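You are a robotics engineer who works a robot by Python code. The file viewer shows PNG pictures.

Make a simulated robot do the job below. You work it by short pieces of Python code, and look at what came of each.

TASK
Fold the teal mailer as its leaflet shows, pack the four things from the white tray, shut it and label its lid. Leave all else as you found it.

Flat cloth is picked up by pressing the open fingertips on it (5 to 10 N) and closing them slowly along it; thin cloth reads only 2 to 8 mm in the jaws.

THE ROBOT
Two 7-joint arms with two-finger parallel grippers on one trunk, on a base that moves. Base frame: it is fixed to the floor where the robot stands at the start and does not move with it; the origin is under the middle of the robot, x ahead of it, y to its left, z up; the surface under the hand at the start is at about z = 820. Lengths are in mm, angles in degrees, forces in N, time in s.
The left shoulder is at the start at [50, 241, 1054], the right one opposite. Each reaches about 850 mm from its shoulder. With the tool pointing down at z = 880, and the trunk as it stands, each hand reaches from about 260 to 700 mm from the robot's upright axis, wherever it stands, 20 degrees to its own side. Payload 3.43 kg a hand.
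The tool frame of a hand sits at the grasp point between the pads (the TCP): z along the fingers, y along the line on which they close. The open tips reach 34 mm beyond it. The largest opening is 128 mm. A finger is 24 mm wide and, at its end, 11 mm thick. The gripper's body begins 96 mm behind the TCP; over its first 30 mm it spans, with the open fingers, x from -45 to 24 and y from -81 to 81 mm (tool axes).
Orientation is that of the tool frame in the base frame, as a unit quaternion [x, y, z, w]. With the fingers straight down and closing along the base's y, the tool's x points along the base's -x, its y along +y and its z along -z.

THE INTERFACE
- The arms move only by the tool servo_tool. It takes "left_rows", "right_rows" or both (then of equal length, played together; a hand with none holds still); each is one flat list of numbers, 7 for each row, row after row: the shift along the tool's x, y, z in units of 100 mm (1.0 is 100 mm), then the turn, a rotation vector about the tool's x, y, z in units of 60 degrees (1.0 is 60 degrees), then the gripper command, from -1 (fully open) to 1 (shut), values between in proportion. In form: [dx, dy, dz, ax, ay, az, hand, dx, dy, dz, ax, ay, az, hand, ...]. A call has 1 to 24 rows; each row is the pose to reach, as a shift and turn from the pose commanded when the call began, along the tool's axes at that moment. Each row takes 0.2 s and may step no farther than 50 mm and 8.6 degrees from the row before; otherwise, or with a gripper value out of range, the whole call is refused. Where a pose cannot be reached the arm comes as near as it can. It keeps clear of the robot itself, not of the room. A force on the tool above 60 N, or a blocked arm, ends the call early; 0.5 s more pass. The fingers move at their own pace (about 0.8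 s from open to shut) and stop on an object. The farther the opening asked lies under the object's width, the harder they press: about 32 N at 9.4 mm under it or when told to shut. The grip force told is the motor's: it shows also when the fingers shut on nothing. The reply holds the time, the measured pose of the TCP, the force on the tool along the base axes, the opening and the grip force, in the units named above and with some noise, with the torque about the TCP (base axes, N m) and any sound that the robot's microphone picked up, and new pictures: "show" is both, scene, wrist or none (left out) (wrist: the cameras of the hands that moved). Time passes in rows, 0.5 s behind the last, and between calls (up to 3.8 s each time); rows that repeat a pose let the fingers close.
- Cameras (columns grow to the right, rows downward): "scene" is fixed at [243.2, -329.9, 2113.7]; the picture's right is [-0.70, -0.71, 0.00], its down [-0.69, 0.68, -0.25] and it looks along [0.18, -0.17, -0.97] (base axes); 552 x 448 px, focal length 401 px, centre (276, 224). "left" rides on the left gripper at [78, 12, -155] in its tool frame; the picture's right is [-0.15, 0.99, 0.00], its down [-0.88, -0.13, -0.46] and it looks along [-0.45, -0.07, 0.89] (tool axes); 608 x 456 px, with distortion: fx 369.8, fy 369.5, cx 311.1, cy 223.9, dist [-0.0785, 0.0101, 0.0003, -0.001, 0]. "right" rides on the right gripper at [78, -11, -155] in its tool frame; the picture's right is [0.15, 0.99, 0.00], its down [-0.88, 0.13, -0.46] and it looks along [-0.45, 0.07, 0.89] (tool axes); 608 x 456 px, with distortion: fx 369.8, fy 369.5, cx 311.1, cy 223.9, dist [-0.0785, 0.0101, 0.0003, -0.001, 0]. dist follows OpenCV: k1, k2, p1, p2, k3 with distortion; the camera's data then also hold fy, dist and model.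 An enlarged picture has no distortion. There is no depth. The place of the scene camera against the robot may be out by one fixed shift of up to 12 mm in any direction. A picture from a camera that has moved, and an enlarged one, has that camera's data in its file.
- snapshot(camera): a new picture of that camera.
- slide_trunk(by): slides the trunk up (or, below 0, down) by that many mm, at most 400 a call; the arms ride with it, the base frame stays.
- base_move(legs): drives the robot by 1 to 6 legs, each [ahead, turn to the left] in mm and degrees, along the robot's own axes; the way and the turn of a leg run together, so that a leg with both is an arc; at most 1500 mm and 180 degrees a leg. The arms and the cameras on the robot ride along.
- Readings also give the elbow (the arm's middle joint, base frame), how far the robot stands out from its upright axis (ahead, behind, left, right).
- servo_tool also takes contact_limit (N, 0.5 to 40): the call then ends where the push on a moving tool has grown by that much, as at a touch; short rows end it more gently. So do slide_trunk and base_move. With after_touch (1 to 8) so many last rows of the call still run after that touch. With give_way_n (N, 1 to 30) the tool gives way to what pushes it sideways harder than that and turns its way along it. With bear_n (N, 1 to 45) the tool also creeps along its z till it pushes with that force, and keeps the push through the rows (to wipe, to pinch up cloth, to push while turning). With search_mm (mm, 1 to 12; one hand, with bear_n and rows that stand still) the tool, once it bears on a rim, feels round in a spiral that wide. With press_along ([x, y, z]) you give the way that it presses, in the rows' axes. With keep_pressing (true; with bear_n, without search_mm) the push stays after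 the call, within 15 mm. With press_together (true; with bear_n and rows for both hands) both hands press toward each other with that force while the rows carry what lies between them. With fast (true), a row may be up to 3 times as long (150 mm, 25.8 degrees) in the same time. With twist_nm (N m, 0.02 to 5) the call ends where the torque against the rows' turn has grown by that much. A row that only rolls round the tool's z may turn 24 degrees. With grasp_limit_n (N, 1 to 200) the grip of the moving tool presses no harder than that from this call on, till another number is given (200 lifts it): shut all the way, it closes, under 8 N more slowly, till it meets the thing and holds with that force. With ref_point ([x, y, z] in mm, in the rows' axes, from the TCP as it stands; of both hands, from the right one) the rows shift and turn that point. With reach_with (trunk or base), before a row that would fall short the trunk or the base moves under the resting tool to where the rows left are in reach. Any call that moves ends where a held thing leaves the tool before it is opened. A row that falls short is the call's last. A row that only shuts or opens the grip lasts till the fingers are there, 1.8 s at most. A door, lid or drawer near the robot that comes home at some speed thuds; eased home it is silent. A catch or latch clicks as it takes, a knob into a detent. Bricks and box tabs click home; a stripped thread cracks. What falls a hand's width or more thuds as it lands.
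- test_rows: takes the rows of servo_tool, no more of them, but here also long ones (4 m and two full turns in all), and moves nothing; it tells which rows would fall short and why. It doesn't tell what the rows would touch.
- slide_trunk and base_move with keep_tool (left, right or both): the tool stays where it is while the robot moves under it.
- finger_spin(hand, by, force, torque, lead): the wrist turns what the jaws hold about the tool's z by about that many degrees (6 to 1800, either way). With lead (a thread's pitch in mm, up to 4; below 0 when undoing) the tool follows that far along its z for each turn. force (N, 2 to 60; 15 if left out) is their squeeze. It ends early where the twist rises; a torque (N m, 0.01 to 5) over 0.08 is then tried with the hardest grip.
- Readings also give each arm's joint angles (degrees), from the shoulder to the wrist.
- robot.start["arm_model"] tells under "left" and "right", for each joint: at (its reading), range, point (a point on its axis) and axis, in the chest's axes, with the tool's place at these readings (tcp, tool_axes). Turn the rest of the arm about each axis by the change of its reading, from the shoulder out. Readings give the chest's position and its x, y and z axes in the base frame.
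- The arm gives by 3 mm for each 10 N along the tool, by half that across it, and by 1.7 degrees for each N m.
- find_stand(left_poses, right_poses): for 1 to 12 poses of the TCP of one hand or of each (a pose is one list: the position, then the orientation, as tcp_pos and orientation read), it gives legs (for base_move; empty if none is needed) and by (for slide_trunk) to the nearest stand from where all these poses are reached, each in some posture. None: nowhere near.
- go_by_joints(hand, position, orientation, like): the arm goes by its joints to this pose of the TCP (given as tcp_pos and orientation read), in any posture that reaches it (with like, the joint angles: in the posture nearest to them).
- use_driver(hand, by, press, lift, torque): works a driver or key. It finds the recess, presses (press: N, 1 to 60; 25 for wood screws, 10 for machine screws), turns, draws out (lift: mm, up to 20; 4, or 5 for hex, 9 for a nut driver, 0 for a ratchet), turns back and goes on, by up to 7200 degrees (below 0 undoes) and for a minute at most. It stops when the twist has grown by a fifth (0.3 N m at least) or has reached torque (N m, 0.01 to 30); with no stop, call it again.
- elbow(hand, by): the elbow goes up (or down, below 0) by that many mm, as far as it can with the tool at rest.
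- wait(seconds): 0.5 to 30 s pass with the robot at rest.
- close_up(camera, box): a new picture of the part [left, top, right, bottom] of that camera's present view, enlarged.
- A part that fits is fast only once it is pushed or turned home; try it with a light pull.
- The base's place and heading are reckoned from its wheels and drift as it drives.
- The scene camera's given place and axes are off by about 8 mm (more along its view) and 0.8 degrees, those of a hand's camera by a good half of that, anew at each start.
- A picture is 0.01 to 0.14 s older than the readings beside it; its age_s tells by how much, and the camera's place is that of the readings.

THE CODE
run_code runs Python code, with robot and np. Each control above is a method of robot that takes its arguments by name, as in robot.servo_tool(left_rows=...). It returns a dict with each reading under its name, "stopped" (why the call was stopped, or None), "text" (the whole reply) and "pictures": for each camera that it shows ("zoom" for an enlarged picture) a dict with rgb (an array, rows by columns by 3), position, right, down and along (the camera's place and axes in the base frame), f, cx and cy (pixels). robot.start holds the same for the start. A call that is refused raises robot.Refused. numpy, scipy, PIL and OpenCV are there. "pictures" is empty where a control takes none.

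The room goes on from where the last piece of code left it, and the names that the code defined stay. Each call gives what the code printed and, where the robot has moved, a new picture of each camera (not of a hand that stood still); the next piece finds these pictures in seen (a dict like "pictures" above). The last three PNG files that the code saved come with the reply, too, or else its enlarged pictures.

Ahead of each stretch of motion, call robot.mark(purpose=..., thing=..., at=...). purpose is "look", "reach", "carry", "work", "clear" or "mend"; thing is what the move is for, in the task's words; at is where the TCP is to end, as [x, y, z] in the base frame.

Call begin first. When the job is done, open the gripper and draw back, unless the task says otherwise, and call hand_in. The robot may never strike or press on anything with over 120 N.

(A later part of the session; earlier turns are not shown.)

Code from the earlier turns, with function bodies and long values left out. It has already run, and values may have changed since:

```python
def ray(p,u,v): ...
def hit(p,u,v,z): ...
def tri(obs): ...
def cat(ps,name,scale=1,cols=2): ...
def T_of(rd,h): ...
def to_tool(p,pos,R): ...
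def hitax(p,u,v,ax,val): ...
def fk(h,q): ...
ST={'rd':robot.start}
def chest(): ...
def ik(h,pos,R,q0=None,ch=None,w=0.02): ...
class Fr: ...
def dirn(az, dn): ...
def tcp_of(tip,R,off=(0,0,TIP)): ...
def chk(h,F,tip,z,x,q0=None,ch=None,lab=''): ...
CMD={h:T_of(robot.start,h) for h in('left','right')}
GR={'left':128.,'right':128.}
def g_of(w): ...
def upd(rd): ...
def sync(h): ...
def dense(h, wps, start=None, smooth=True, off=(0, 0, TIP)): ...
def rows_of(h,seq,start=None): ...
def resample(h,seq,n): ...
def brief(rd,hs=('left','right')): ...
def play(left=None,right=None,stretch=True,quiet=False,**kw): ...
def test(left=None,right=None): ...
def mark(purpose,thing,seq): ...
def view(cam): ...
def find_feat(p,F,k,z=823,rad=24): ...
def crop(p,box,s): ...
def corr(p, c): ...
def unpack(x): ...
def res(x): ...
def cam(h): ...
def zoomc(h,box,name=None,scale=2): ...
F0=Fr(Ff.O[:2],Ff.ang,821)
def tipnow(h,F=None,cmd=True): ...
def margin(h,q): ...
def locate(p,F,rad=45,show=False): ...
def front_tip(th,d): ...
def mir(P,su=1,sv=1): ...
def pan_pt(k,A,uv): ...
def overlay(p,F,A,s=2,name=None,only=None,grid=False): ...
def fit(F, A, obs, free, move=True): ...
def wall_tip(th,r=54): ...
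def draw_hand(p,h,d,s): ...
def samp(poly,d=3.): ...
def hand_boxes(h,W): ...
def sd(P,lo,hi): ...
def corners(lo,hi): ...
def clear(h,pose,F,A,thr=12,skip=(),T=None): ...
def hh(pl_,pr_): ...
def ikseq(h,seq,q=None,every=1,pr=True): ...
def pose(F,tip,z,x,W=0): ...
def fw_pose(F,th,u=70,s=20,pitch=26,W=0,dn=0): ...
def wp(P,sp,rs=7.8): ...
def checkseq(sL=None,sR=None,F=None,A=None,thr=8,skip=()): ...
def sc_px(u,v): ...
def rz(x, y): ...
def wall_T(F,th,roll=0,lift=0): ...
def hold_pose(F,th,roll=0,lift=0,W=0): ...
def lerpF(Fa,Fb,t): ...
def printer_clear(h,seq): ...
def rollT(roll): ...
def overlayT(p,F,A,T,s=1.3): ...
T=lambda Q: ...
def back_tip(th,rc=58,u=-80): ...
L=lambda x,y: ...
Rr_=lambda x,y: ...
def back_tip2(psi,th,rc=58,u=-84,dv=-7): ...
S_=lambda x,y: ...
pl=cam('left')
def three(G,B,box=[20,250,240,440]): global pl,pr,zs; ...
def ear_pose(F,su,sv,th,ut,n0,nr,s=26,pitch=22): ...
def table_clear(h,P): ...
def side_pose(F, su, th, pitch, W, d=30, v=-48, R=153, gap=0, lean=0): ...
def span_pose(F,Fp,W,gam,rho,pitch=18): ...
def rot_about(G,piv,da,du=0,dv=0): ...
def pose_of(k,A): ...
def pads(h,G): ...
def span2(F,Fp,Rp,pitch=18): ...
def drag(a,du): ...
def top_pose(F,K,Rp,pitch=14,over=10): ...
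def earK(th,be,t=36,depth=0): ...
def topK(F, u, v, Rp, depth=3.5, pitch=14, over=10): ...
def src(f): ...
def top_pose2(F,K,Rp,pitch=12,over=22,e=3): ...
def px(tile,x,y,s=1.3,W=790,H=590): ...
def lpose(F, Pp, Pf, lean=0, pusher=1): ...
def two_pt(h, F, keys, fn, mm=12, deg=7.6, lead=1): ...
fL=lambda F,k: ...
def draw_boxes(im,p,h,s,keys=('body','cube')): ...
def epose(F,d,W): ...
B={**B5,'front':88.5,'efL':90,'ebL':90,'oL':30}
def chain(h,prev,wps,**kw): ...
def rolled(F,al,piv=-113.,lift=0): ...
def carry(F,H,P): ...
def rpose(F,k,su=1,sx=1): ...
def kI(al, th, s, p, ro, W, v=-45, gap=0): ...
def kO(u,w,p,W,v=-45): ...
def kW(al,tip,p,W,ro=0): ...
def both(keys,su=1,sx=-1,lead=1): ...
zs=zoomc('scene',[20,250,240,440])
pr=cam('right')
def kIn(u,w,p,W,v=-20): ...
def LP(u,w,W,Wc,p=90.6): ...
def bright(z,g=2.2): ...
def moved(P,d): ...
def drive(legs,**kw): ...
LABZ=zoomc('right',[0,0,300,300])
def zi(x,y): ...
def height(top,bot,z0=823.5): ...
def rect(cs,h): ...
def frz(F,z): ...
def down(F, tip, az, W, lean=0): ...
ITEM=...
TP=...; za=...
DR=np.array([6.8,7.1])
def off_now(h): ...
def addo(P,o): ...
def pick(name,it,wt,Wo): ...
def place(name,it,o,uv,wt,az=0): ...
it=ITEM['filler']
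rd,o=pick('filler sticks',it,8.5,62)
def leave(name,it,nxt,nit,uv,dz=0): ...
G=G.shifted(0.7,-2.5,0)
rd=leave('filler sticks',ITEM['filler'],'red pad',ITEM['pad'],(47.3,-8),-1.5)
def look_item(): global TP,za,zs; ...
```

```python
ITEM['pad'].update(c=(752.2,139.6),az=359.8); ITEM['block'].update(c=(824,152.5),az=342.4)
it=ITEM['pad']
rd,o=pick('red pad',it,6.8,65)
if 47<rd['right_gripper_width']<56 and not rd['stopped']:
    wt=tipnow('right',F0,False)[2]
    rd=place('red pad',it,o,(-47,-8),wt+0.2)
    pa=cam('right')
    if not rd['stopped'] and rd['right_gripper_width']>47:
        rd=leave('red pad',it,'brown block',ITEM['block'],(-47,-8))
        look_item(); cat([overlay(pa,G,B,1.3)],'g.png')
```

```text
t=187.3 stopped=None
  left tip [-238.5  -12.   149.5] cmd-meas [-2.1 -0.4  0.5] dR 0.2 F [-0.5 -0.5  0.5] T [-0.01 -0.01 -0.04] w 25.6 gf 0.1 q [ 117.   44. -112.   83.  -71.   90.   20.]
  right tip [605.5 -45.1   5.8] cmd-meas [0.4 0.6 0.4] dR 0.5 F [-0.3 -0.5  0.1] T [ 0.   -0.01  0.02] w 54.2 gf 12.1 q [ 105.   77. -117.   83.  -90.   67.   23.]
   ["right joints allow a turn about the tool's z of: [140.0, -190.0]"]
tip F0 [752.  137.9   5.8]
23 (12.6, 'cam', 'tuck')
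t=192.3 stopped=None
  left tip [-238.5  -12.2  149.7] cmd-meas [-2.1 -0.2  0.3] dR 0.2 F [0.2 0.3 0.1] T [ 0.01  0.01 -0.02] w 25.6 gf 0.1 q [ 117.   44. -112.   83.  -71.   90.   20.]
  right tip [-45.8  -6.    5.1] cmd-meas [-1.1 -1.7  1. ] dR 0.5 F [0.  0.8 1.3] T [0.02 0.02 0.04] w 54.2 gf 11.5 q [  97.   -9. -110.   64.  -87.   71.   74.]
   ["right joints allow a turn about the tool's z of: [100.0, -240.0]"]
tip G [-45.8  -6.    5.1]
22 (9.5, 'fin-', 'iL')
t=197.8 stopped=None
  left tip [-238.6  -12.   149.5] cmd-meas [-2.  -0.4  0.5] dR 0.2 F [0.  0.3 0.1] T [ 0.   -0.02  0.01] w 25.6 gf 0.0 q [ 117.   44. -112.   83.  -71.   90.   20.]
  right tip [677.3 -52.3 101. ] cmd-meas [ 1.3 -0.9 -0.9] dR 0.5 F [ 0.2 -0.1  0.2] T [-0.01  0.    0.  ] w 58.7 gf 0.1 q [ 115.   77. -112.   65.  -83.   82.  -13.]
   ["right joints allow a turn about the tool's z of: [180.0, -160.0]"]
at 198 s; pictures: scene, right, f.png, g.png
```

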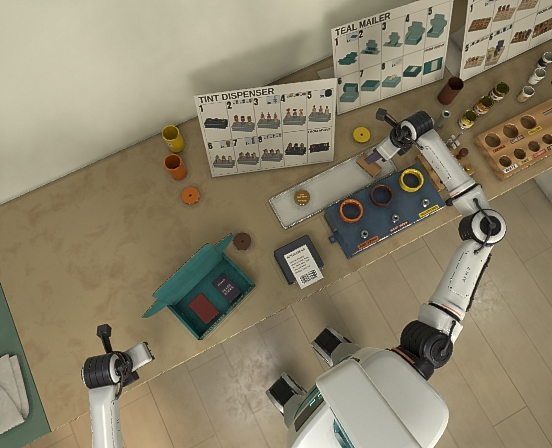

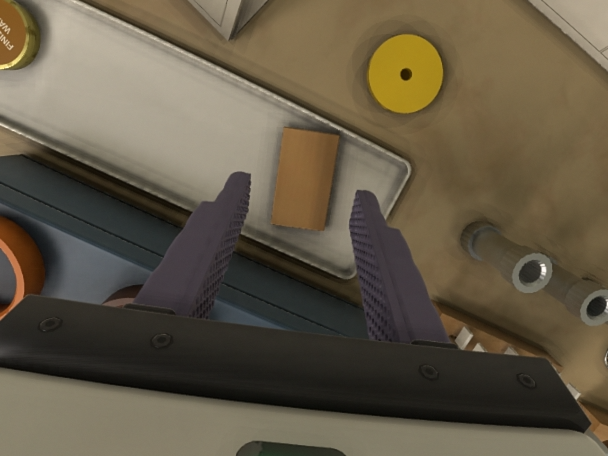

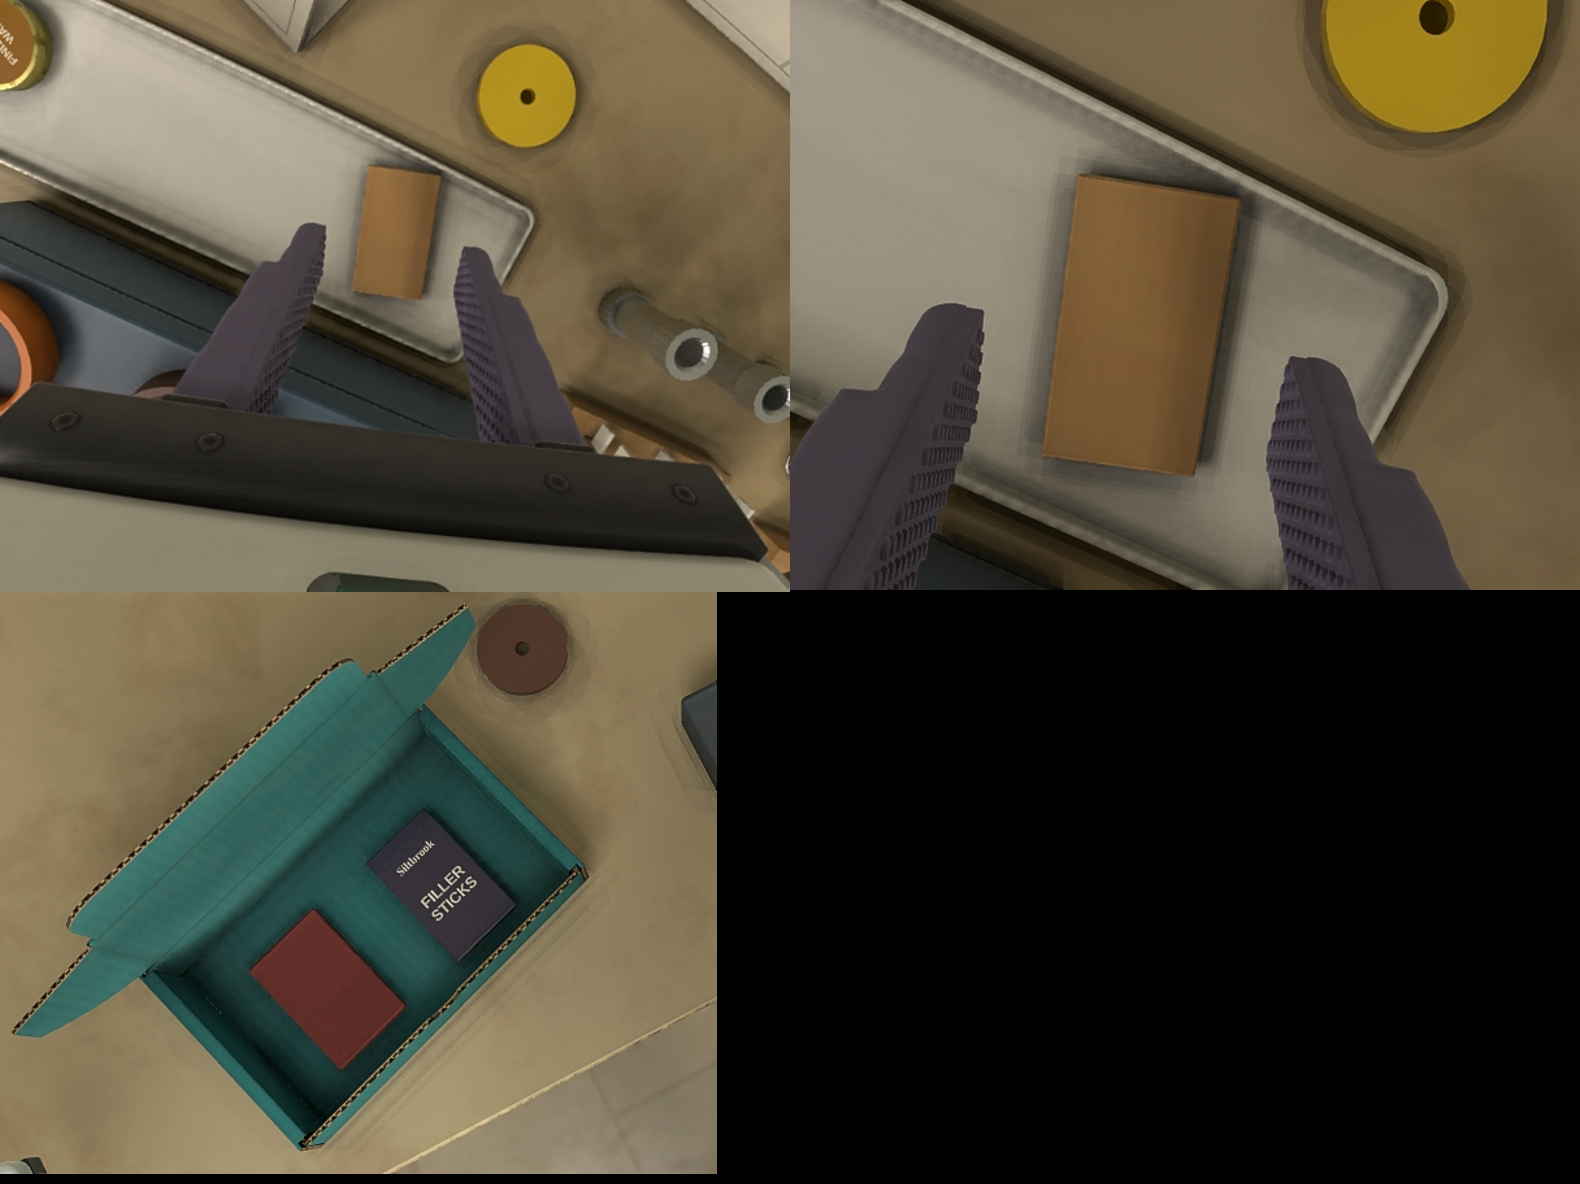

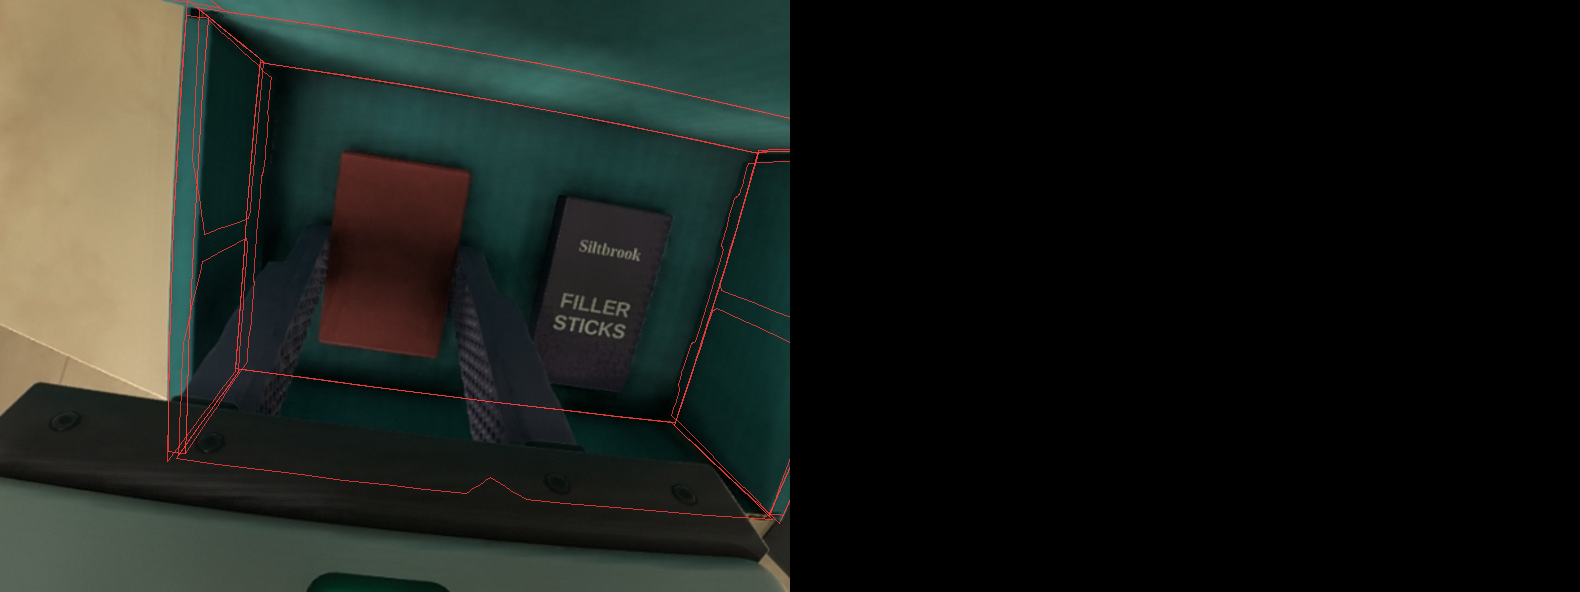

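```python
P=np.array([F0.inv(hit(za,*px(1,*c),821+10)) for c in [(1078,178),(1239,201),(1194,475),(1043,457)]]); d=np.roll(P,-1,0)-P
print(P.mean(0).round(1),np.linalg.norm(d,axis=1).round(1),np.degrees(np.arctan2(d[:,0],d[:,1])).round(1))
assert np.linalg.norm(P.mean(0)[:2]-[824,152.5])<5
ITEM['block'].update(c=tuple(P.mean(0)[:2]),az=342.4)
it=ITEM['block']
rd,o=pick('brown block',it,6.9,57)
if 39<rd['right_gripper_width']<48 and not rd['stopped']:
    wt=tipnow('right',F0,False)[2]
    rd=place('brown block',it,o,(-47,-8),wt-2.9+12.7+1)
    pa=cam('right')
    if not rd['stopped'] and rd['right_gripper_width']>39:
        rd=leave('brown block',it,'wax tin',ITEM['tin'],(-47,-8))
        look_item(); cat([overlay(pa,G,B,1.3)],'g.png')
```

```text
[823.3 151.7  10. ] [44.5 79.  44.4 79.3] [  71.6  162.3 -108.8  -17.8]
t=200.4 stopped=None
  left tip [-238.5  -12.   149.5] cmd-meas [-2.1 -0.4  0.5] dR 0.2 F [ 0.3 -0.1  0.1] T [0.06 0.   0.02] w 25.6 gf 0.0 q [ 117.   44. -112.   83.  -71.   90.   20.]
  right tip [679.5 -53.3   8.1] cmd-meas [-0.5 -1.4 -2.1] dR 0.4 F [ 0.2 -0.1  0.4] T [ 0.03  0.02 -0.02] w 44.4 gf 12.9 q [ 102.   77. -115.   65.  -79.   68.  -14.]
   ["right joints allow a turn about the tool's z of: [180.0, -150.0]"]
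tip F0 [824.9 152.9   8.1]
24 (12.9, 'cam', 'tuck')
t=205.6 stopped=None
  left tip [-238.5  -12.   149.4] cmd-meas [-2.1 -0.4  0.6] dR 0.2 F [ 0.6 -0.2  0. ] T [-0.01 -0.02 -0.01] w 25.6 gf 0.0 q [ 117.   44. -112.   83.  -71.   90.   20.]
  right tip [-46.5  -6.2  18. ] cmd-meas [-0.5 -1.6  0.9] dR 0.5 F [0.2 0.1 0. ] T [-0.04  0.02 -0.05] w 44.4 gf 12.3 q [  99.   -9. -110.   65.  -85.   72.   74.]
   ["right joints allow a turn about the tool's z of: [100.0, -240.0]"]
tip G [-46.5  -6.2  18. ]
16 (12.9, 'cam', 'tuck')
t=210.0 stopped=None
  left tip [-238.6  -12.   149.4] cmd-meas [-2.  -0.4  0.6] dR 0.2 F [ 0.   0.1 -0.1] T [ 0.01 -0.01 -0.03] w 25.6 gf 0.1 q [ 117.   44. -112.   83.  -71.   90.   20.]
  right tip [434.7  29.1  98.9] cmd-meas [-2.3  0.3  1.2] dR 0.9 F [ 0.7 -0.1  0.5] T [-0.02 -0.03  0.04] w 69.2 gf 0.1 q [ 110.   58. -110.   85.  -85.   77.   26.]
   ["right joints allow a turn about the tool's z of: [140.0, -190.0]"]
at 210 s; pictures: scene, right, f.png, g.png
```

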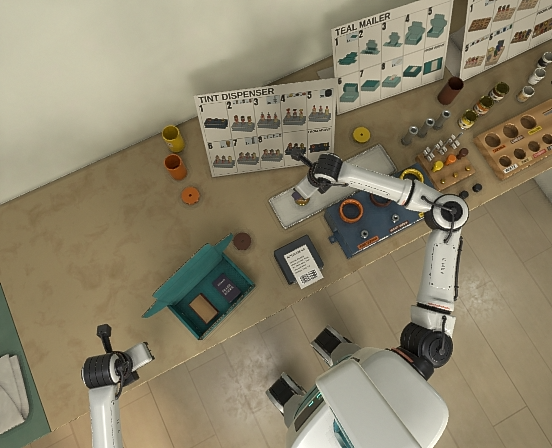

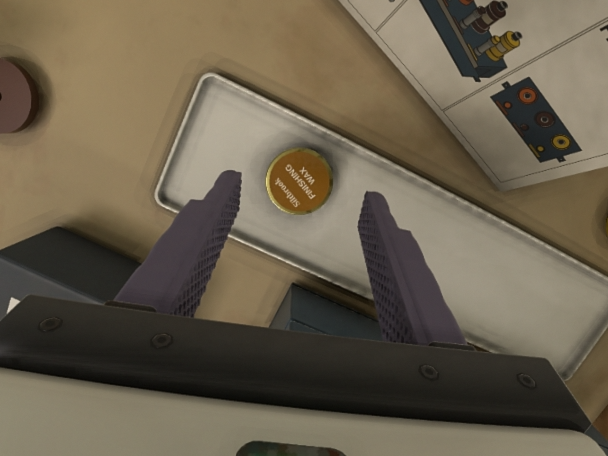

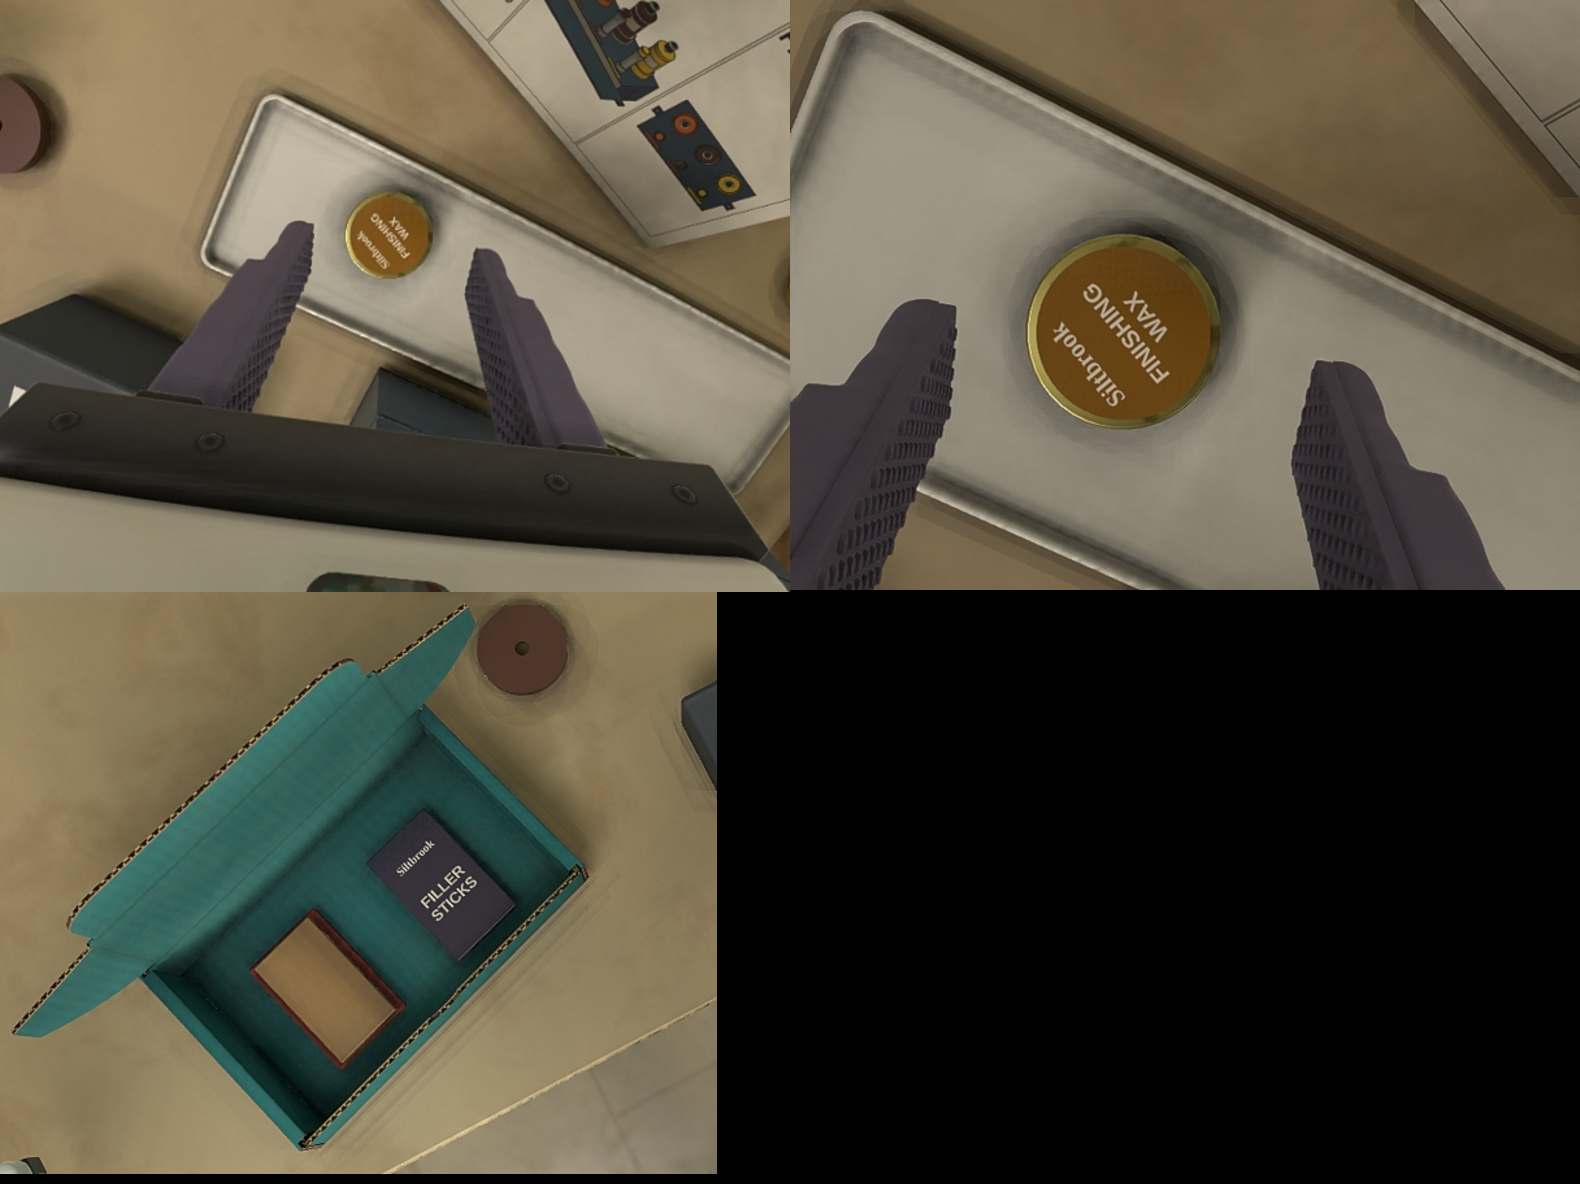

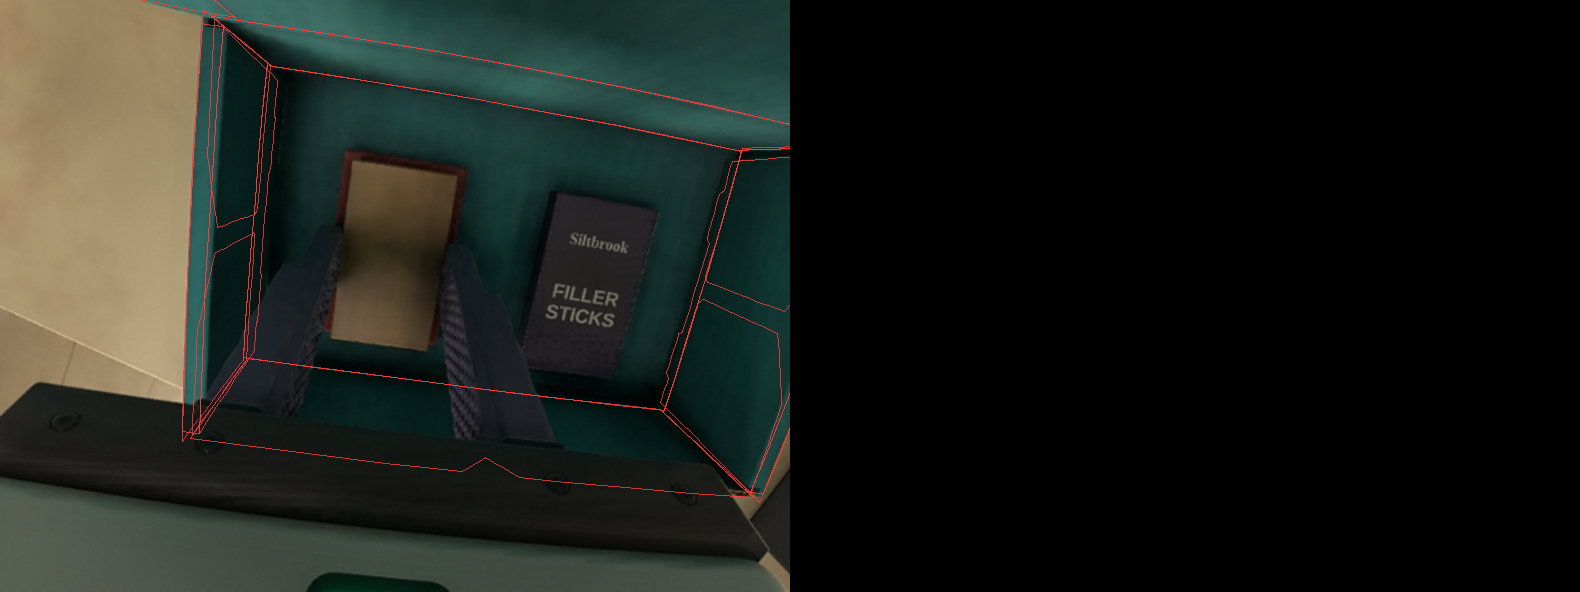

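```python
c=F0.inv(hit(za,*px(1,1124,331),821+19)); print(c.round(1))
ITEM['tin'].update(c=tuple(c[:2])); it=ITEM['tin']
rd,o=pick('wax tin',it,8.5,67)
if 48<rd['right_gripper_width']<57 and not rd['stopped']:
    wt=tipnow('right',F0,False)[2]
    rd=place('wax tin',it,o,(47,-8),wt-2.9+16.7+0.6)
    pa=cam('right'); cat([overlay(pa,G,B,1.3)],'g.png')
```

```text
[563.4 155.5  19. ]
t=212.7 stopped=None
  left tip [-238.5  -12.   149.5] cmd-meas [-2.1 -0.4  0.5] dR 0.2 F [-0.5 -0.4 -0.3] T [ 0.03  0.01 -0.02] w 25.6 gf 0.1 q [ 117.   44. -112.   83.  -71.   90.   20.]
  right tip [429.5  30.8   8.8] cmd-meas [-0.  -0.7  0.9] dR 0.6 F [-0.7  0.6  0.4] T [-0.03 -0.06  0.02] w 52.4 gf 12.2 q [ 102.   57. -114.   85.  -88.   66.   28.]
   ["right joints allow a turn about the tool's z of: [140.0, -200.0]"]
tip F0 [561.1 156.    8.8]
16 (12.8, 'cam', 'tuck')
t=216.2 stopped=None
  left tip [-238.5  -12.   149.5] cmd-meas [-2.1 -0.4  0.5] dR 0.2 F [-0.9  0.2 -0.1] T [ 0.01 -0.04  0.  ] w 25.6 gf 0.2 q [ 117.   44. -112.   83.  -71.   90.   20.]
  right tip [47.  -6.8 24.3] cmd-meas [ 0.3 -1.1 -1.1] dR 0.5 F [-0.1  0.1 -2. ] T [-0.01  0.01  0.02] w 52.4 gf 11.8 q [ 101.    8. -109.   83.  -89.   71.   75.]
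   ["right joints allow a turn about the tool's z of: [100.0, -240.0]"]
tip G [47.  -6.8 24.3]
at 216 s; pictures: scene, right, g.png
```

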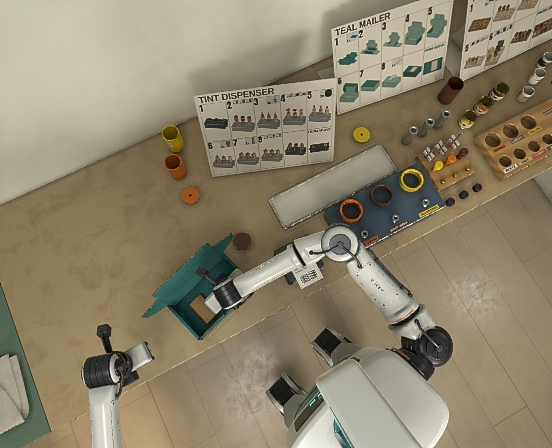

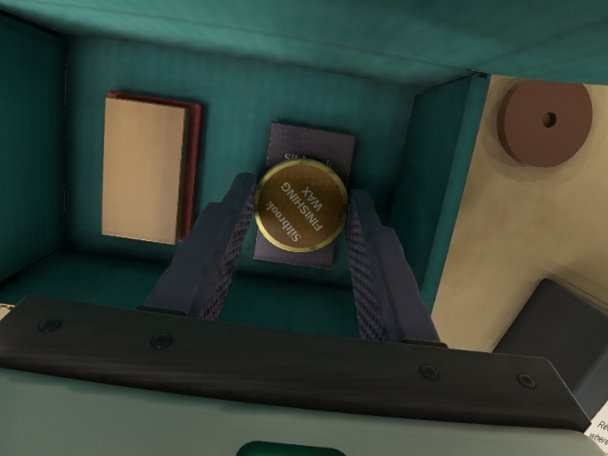

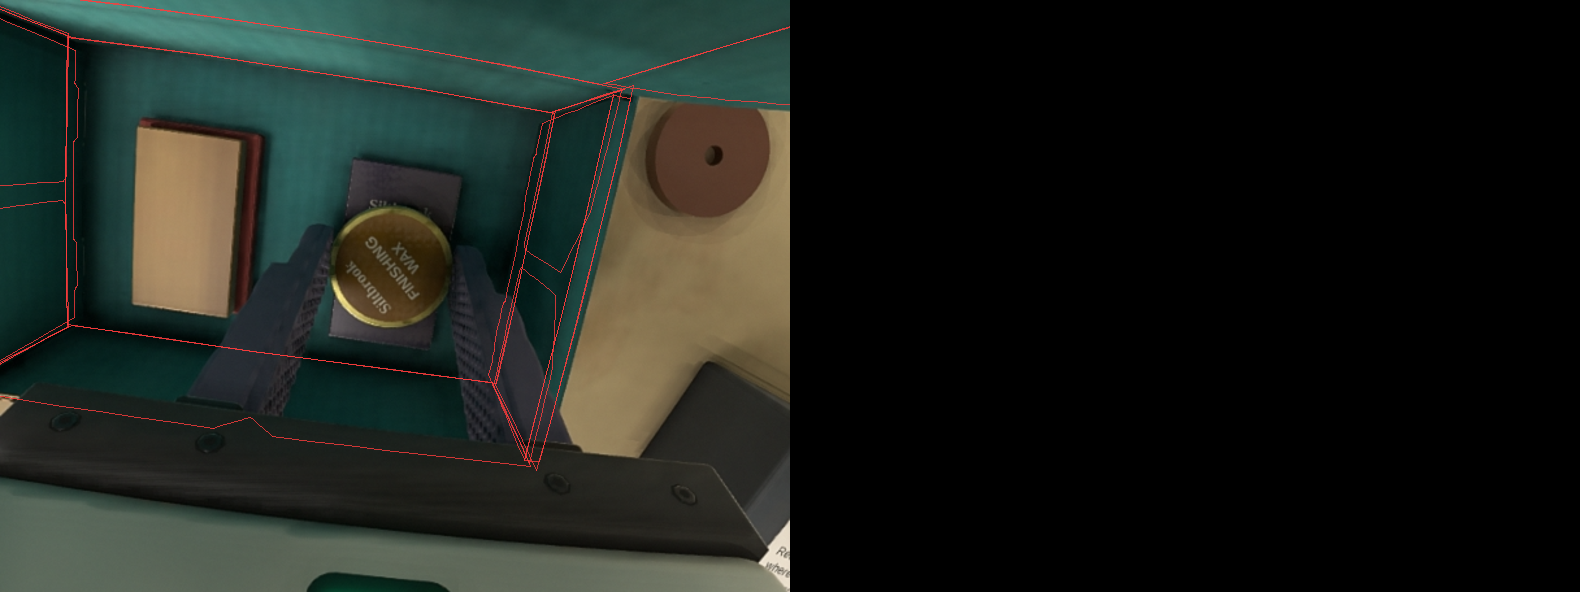

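```python
def on_panel(F,k,A,uv,z,x,W,n=0):
    # hand pose fixed to a panel: tip at flat point uv (n off its face), axes given in the flat blank's frame
    R_,t_=pose_of(k,A); return pose(F,R_.apply([uv[0],uv[1],n])+t_,R_.apply(z),R_.apply(x),W)
def flap(su,A,a=84,W=0,b=42,dz=0):
    P=on_panel(G,'dR' if su>0 else 'dL',A,(su*(102.2+b),142+a),(0,-1,0),(-su,0,0),W); return (P[0]+[0,0,dz],P[1],P[2])
B.update(back=90,lid=1.4)
sR=[(CMD['right'][0]+[0,0,-2],CMD['right'][1],0),(CMD['right'][0]+[0,0,-2],CMD['right'][1],62)]
PRp=flap(1,B,136,28);PLp=flap(-1,B,136,28)
sR+=chain('right',sR,[wp(down(G,(47,-9,75),0,62,-12),30),wp(down(G,(72,-14,135),-8,50,-11),36),wp(down(G,(128,-6,196),-45,36,-6),36),wp(down(G,(145,40,212),-78,28,-1),30),wp(PRp,22)])
sL=dense('left',[wp(down(G,(-196,5,200),50,28),25),wp(down(G,(-152,48,212),80,28),22),wp(PLp,20)])
sL=[(*CMD['left'],GR['left'])]*(len(sR)-len(sL))+sL
checkseq(sL=sL,sR=sR,F=G,A=B,thr=12)
qL=ikseq('left',sL,pr=False);qR=ikseq('right',sR,pr=False)
for be,la in [(0,1.4),(48,1.4),(96,1.4),(96,25),(96,48)]:
    A={**B,'dL':be,'dR':be,'lid':la}; PL_,PR_=flap(-1,A),flap(1,A)
    qL,eL,_=ik('left',*PL_[:2],qL);qR,eR,_=ik('right',*PR_[:2],qR)
    print(be,la,qL.round(0),round(eL,1),qR.round(0),round(eR,1),hh(PL_,PR_),clear('right',PR_,G,A,16,skip=('dR',))[:3])
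r=test(left=sL,right=sR)
```

```text
left n 17 worst err 0.0 min margin 16 end [ 113.   20. -103.   51.  -71.   99.  -59.] elbow [ 250.   12. 1244.] wrist [ 513. -122. 1302.]
right n 17 worst err 0.0 min margin 14 end [109.   6. -94.  42. -76. 101. -53.] elbow [ 268. -570. 1233.] wrist [ 513. -411. 1302.]
   1 right [(10.0, 'fin+', 'iR'), (10.0, 'fin+', 'sR')]
hands apart (94, 'cam', 'cam', 16)
0 1.4 [ 109.   22. -104.   57.  -73.   93.  -57.] 0.0 [105.   9. -96.  49. -78.  96. -50.] 0.0 (94, 'cam', 'cam') []
48 1.4 [ 113.   25. -108.   68.  -69.   89.   -2.] 0.0 [107.  13. -98.  61. -74.  93.   6.] 0.0 (88, 'cam', 'cam') []
96 1.4 [ 116.   22. -113.   70.  -64.   86.   49.] 0.0 [ 109.    9. -102.   61.  -71.   91.   56.] 0.0 (57, 'body', 'body') []
96 25 [ 120.   36. -113.  110.  -94.   69.   80.] 0.0 [ 111.   21. -103.  102.  -96.   77.   88.] 0.0 (57, 'body', 'body') []
96 48 [ 109.   40. -117.  133. -139.   76.  111.] 0.0 [ 105.   20. -110.  124. -134.   84.  118.] 0.0 (57, 'body', 'body') [(13.1, 'tip+', 'iR'), (13.1, 'tip+', 'sR'), (13.8, 'tip+', 'oR')]
every row is in reach
at 216 s; pictures: scene
```

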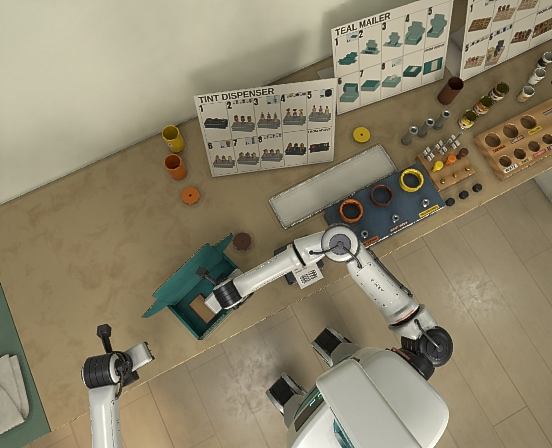

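```python
mark('reach','teal mailer dust flaps',sR); rd=play(left=sL,right=sR)
three(G,B,box=[110,200,300,370])
```

```text
t=220.8 stopped=None
  left tip [-143.1   66.5  212.3] cmd-meas [-1.1 -0.9 -1.7] dR 0.5 F [-0.1  0.1  1.3] T [0.01 0.02 0.01] w 27.6 gf 0.1 q [ 112.   20. -101.   52.  -73.   99.  -59.]
  right tip [144.2  64.  210.8] cmd-meas [ 0.3  1.7 -0.2] dR 0.8 F [ 0.4 -0.5  0.3] T [-0.01 -0.02  0.01] w 29.6 gf 0.1 q [109.   6. -94.  43. -77. 101. -53.]
   ["left joints allow a turn about the tool's z of: [110.0, -240.0]", "right joints allow a turn about the tool's z of: [230.0, -120.0]"]
at 221 s; pictures: scene, right, left, f.png
```

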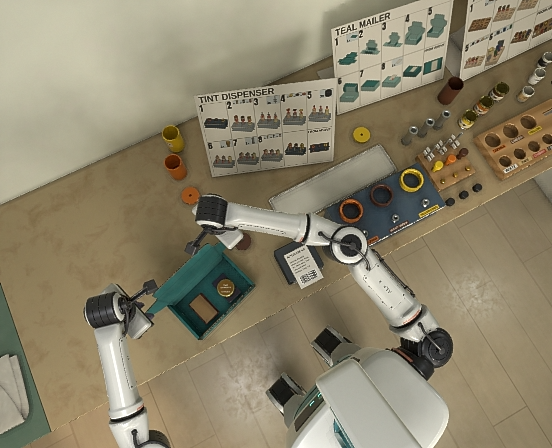

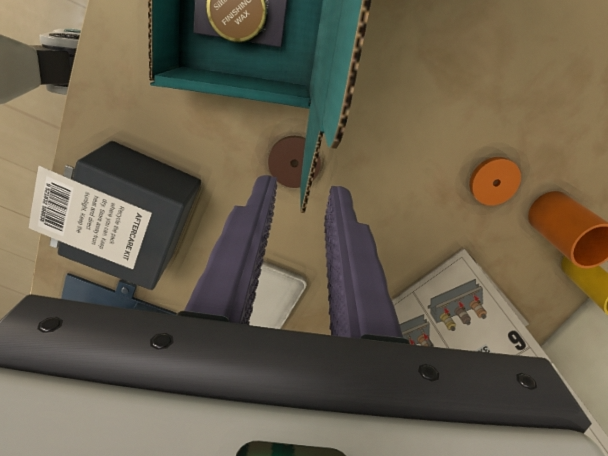

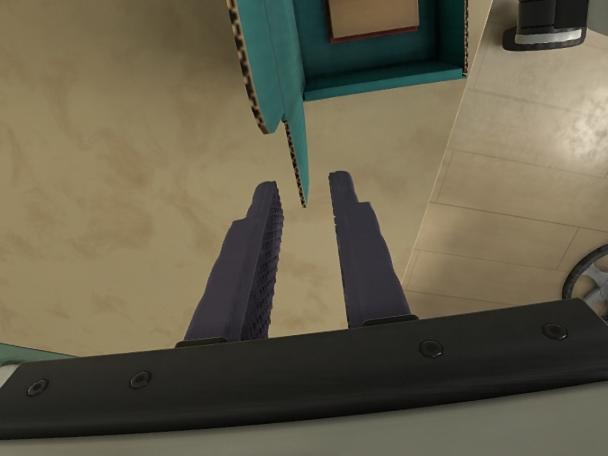

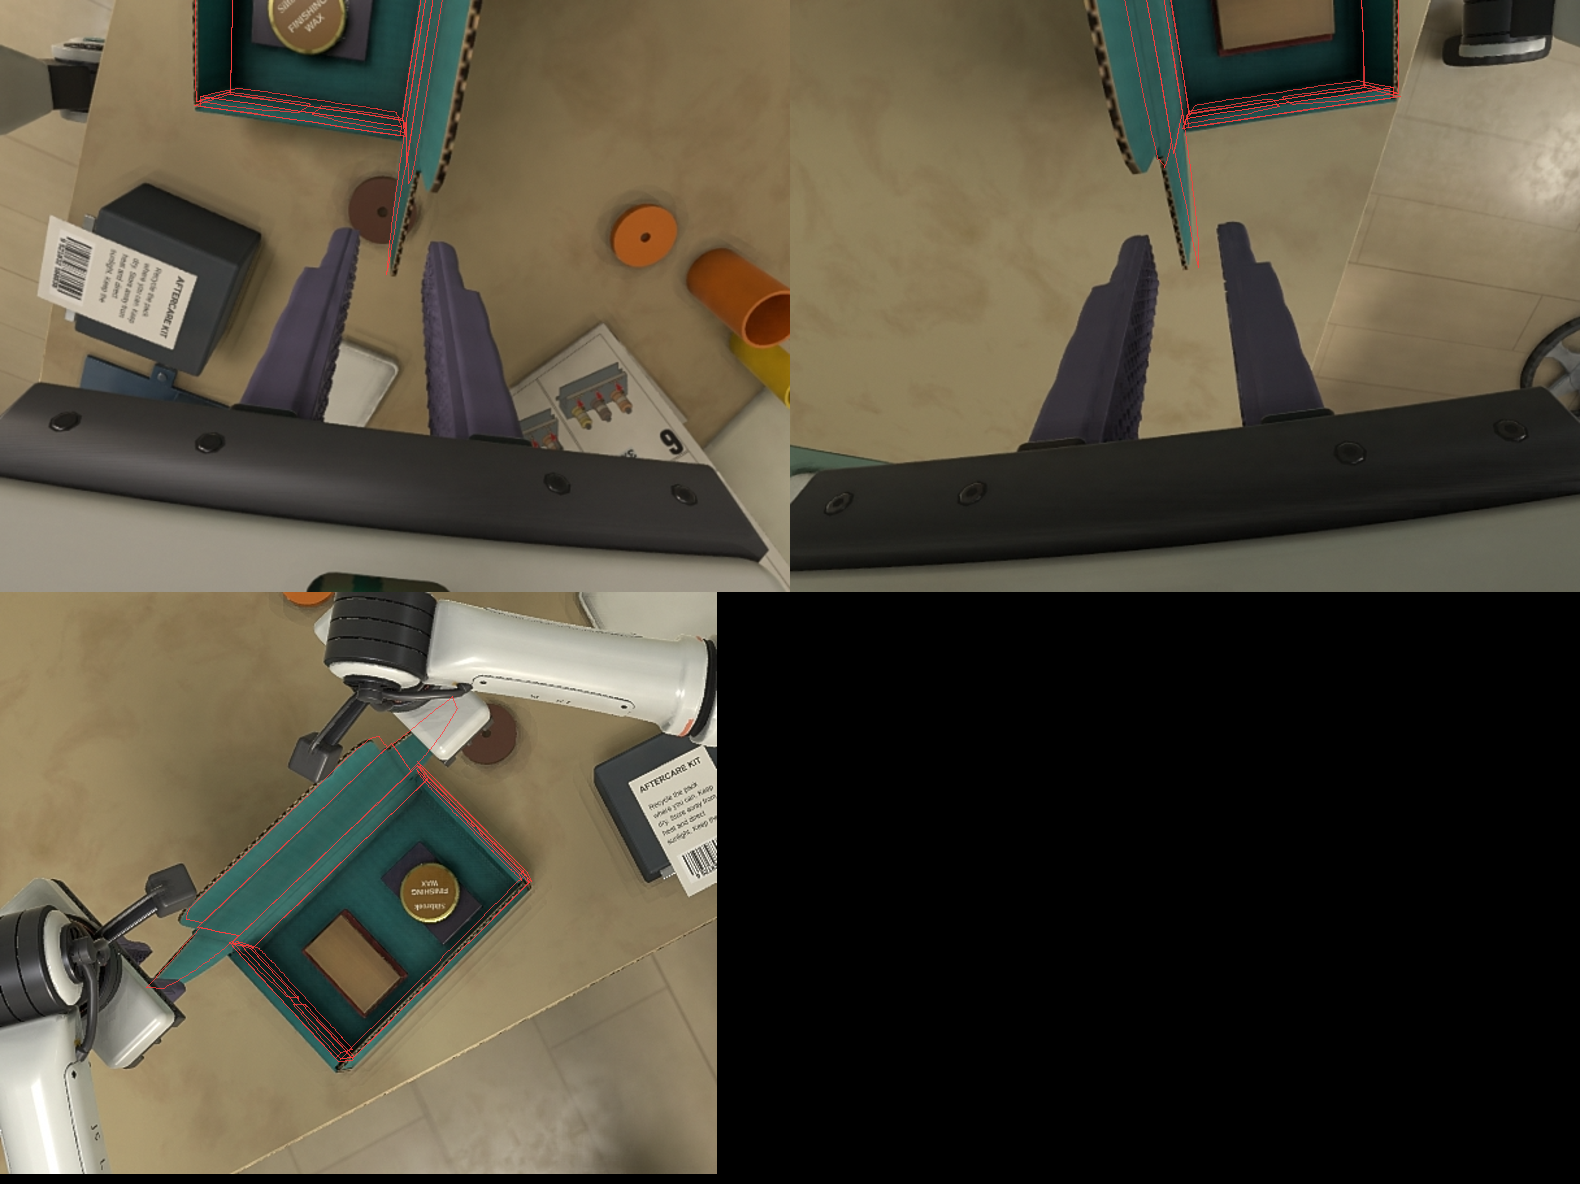

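```python
obs=[(pr,'dR',(165.8,247),px(0,394,274)),(pr,'dR',(102.2,269.5),px(0,418,175)),(pr,'oR',(186.6,-70.2),px(0,198,106)),(pr,'oR',(186.6,70.2),px(0,403,136)),
(pl,'dL',(-165.8,247),px(1,1186,268)),(pl,'dL',(-102.2,269.5),px(1,1159,159)),(pl,'oL',(-186.6,-70.2),px(1,1397,97)),(pl,'oL',(-186.6,70.2),px(1,1186,129))]
G7,B7=fit(G,B,obs,['lid'])
LABZ3=zoomc('right',[10,130,210,300]); cat([overlay(LABZ3,G,B,1.5,only=[])],'f.png')
```

```text
shift [ 0.1  0.1 -0.2] {'lid': np.float64(-1.3)} res [ 1.1  1.7  1.2 -7.6 -3.7 -0.7  2.1  1.1  0.7  0.5 -0.5 -6.2  1.8  0.2
 -3.5 -0.7]
at 221 s; pictures: f.png
```

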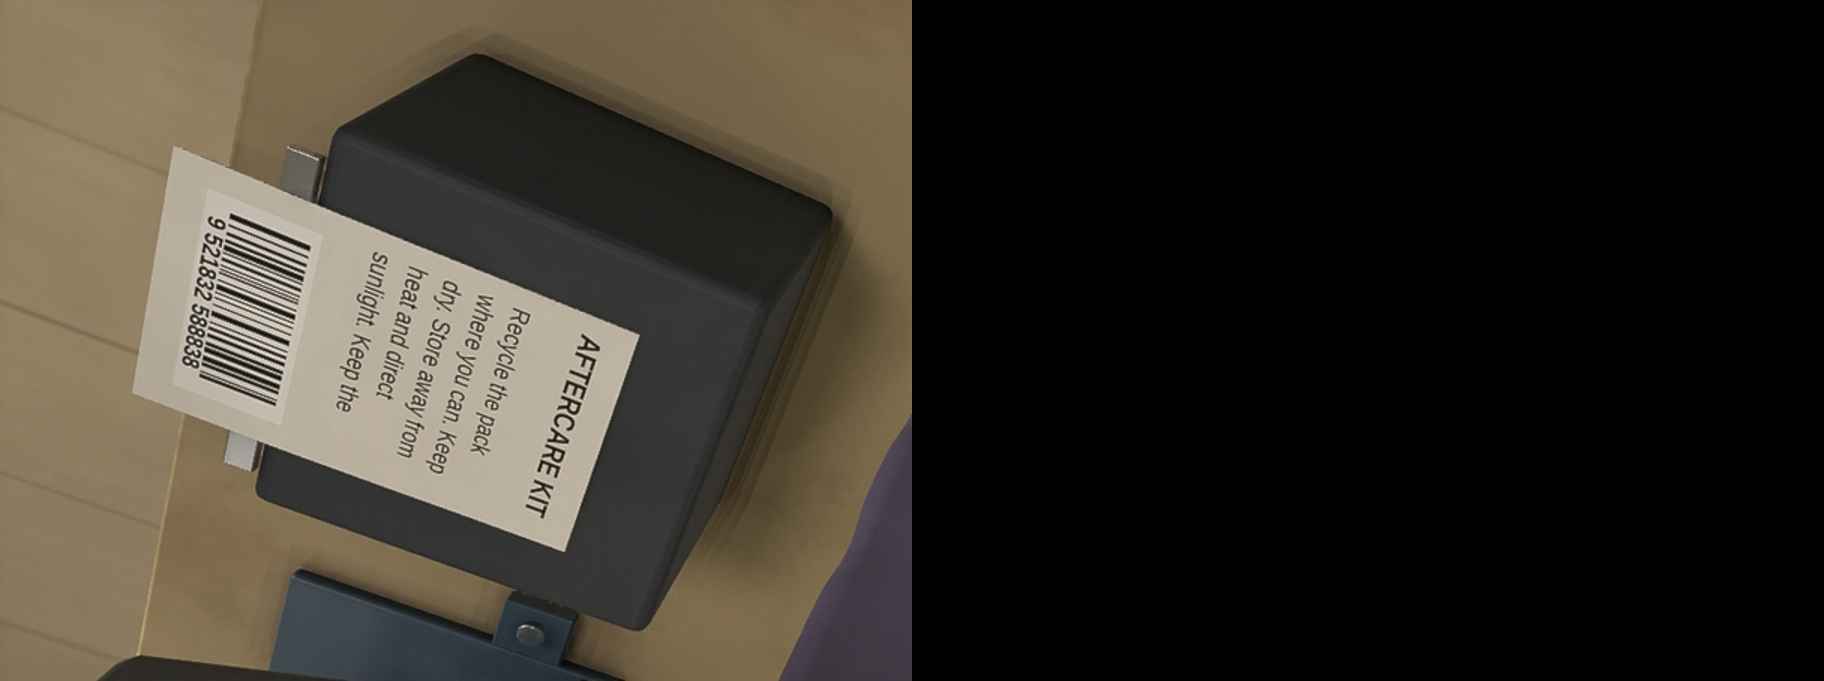

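```python
for n,a,b in [('FL',(512,117),(174,146)),('BL',(401,565),(640,335)),('BR',(95,466),(565,552)),('barL',(538,253),(288,146))]:
    X,e=tri([(LABZ,a[0]/1.5,a[1]/1.5),(LABZ3,b[0]/1.5,b[1]/1.5)]); print(n,F0.inv(X).round(1),e)
B['lid']=-0.7
oL_,oR_=off_now('left'),off_now('right')
sL=dense('left',[wp(addo(flap(-1,B,100,22),oL_),18),wp(addo(flap(-1,B,84,16),oL_),12)]); sL+=[(*sL[-1][:2],0)]
sR=dense('right',[wp(addo(flap(1,B,100,22),oR_),18),wp(addo(flap(1,B,84,16),oR_),12)]); sR+=[(*sR[-1][:2],0)]
assert len(sL)==len(sR)
mark('reach','teal mailer dust flaps',sR); rd=play(left=sL,right=sR,grasp_limit_n=200)
three(G,B,box=[110,200,300,370])
```

```text
FL [ 413.3 -115.5   73.3] [0.3, 0.3]
BL [413.5  -0.9  73. ] [0.3, 0.3]
BR [490.1  -1.   73.4] [0.5, 0.5]
barL [401.5 -91.5  72.3] [0.2, 0.2]
t=222.5 stopped=None
  left tip [-144.8   68.5  158.8] cmd-meas [-0.5  0.5 -1.8] dR 0.2 F [-0.5  0.9 -0.1] T [0.08 0.01 0.02] w 1.8 gf 31.8 q [ 108.   20. -103.   51.  -72.   95.  -60.]
  right tip [144.   69.2 158.7] cmd-meas [ 0.5  2.6 -0.2] dR 0.3 F [ 0.5 -1.6 -0.3] T [0.   0.   0.03] w 1.9 gf 31.8 q [104.   6. -95.  42. -78.  98. -54.]
   ["left joints allow a turn about the tool's z of: [110.0, -240.0]", "right joints allow a turn about the tool's z of: [230.0, -110.0]"]
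at 223 s; pictures: scene, right, left, f.png
```

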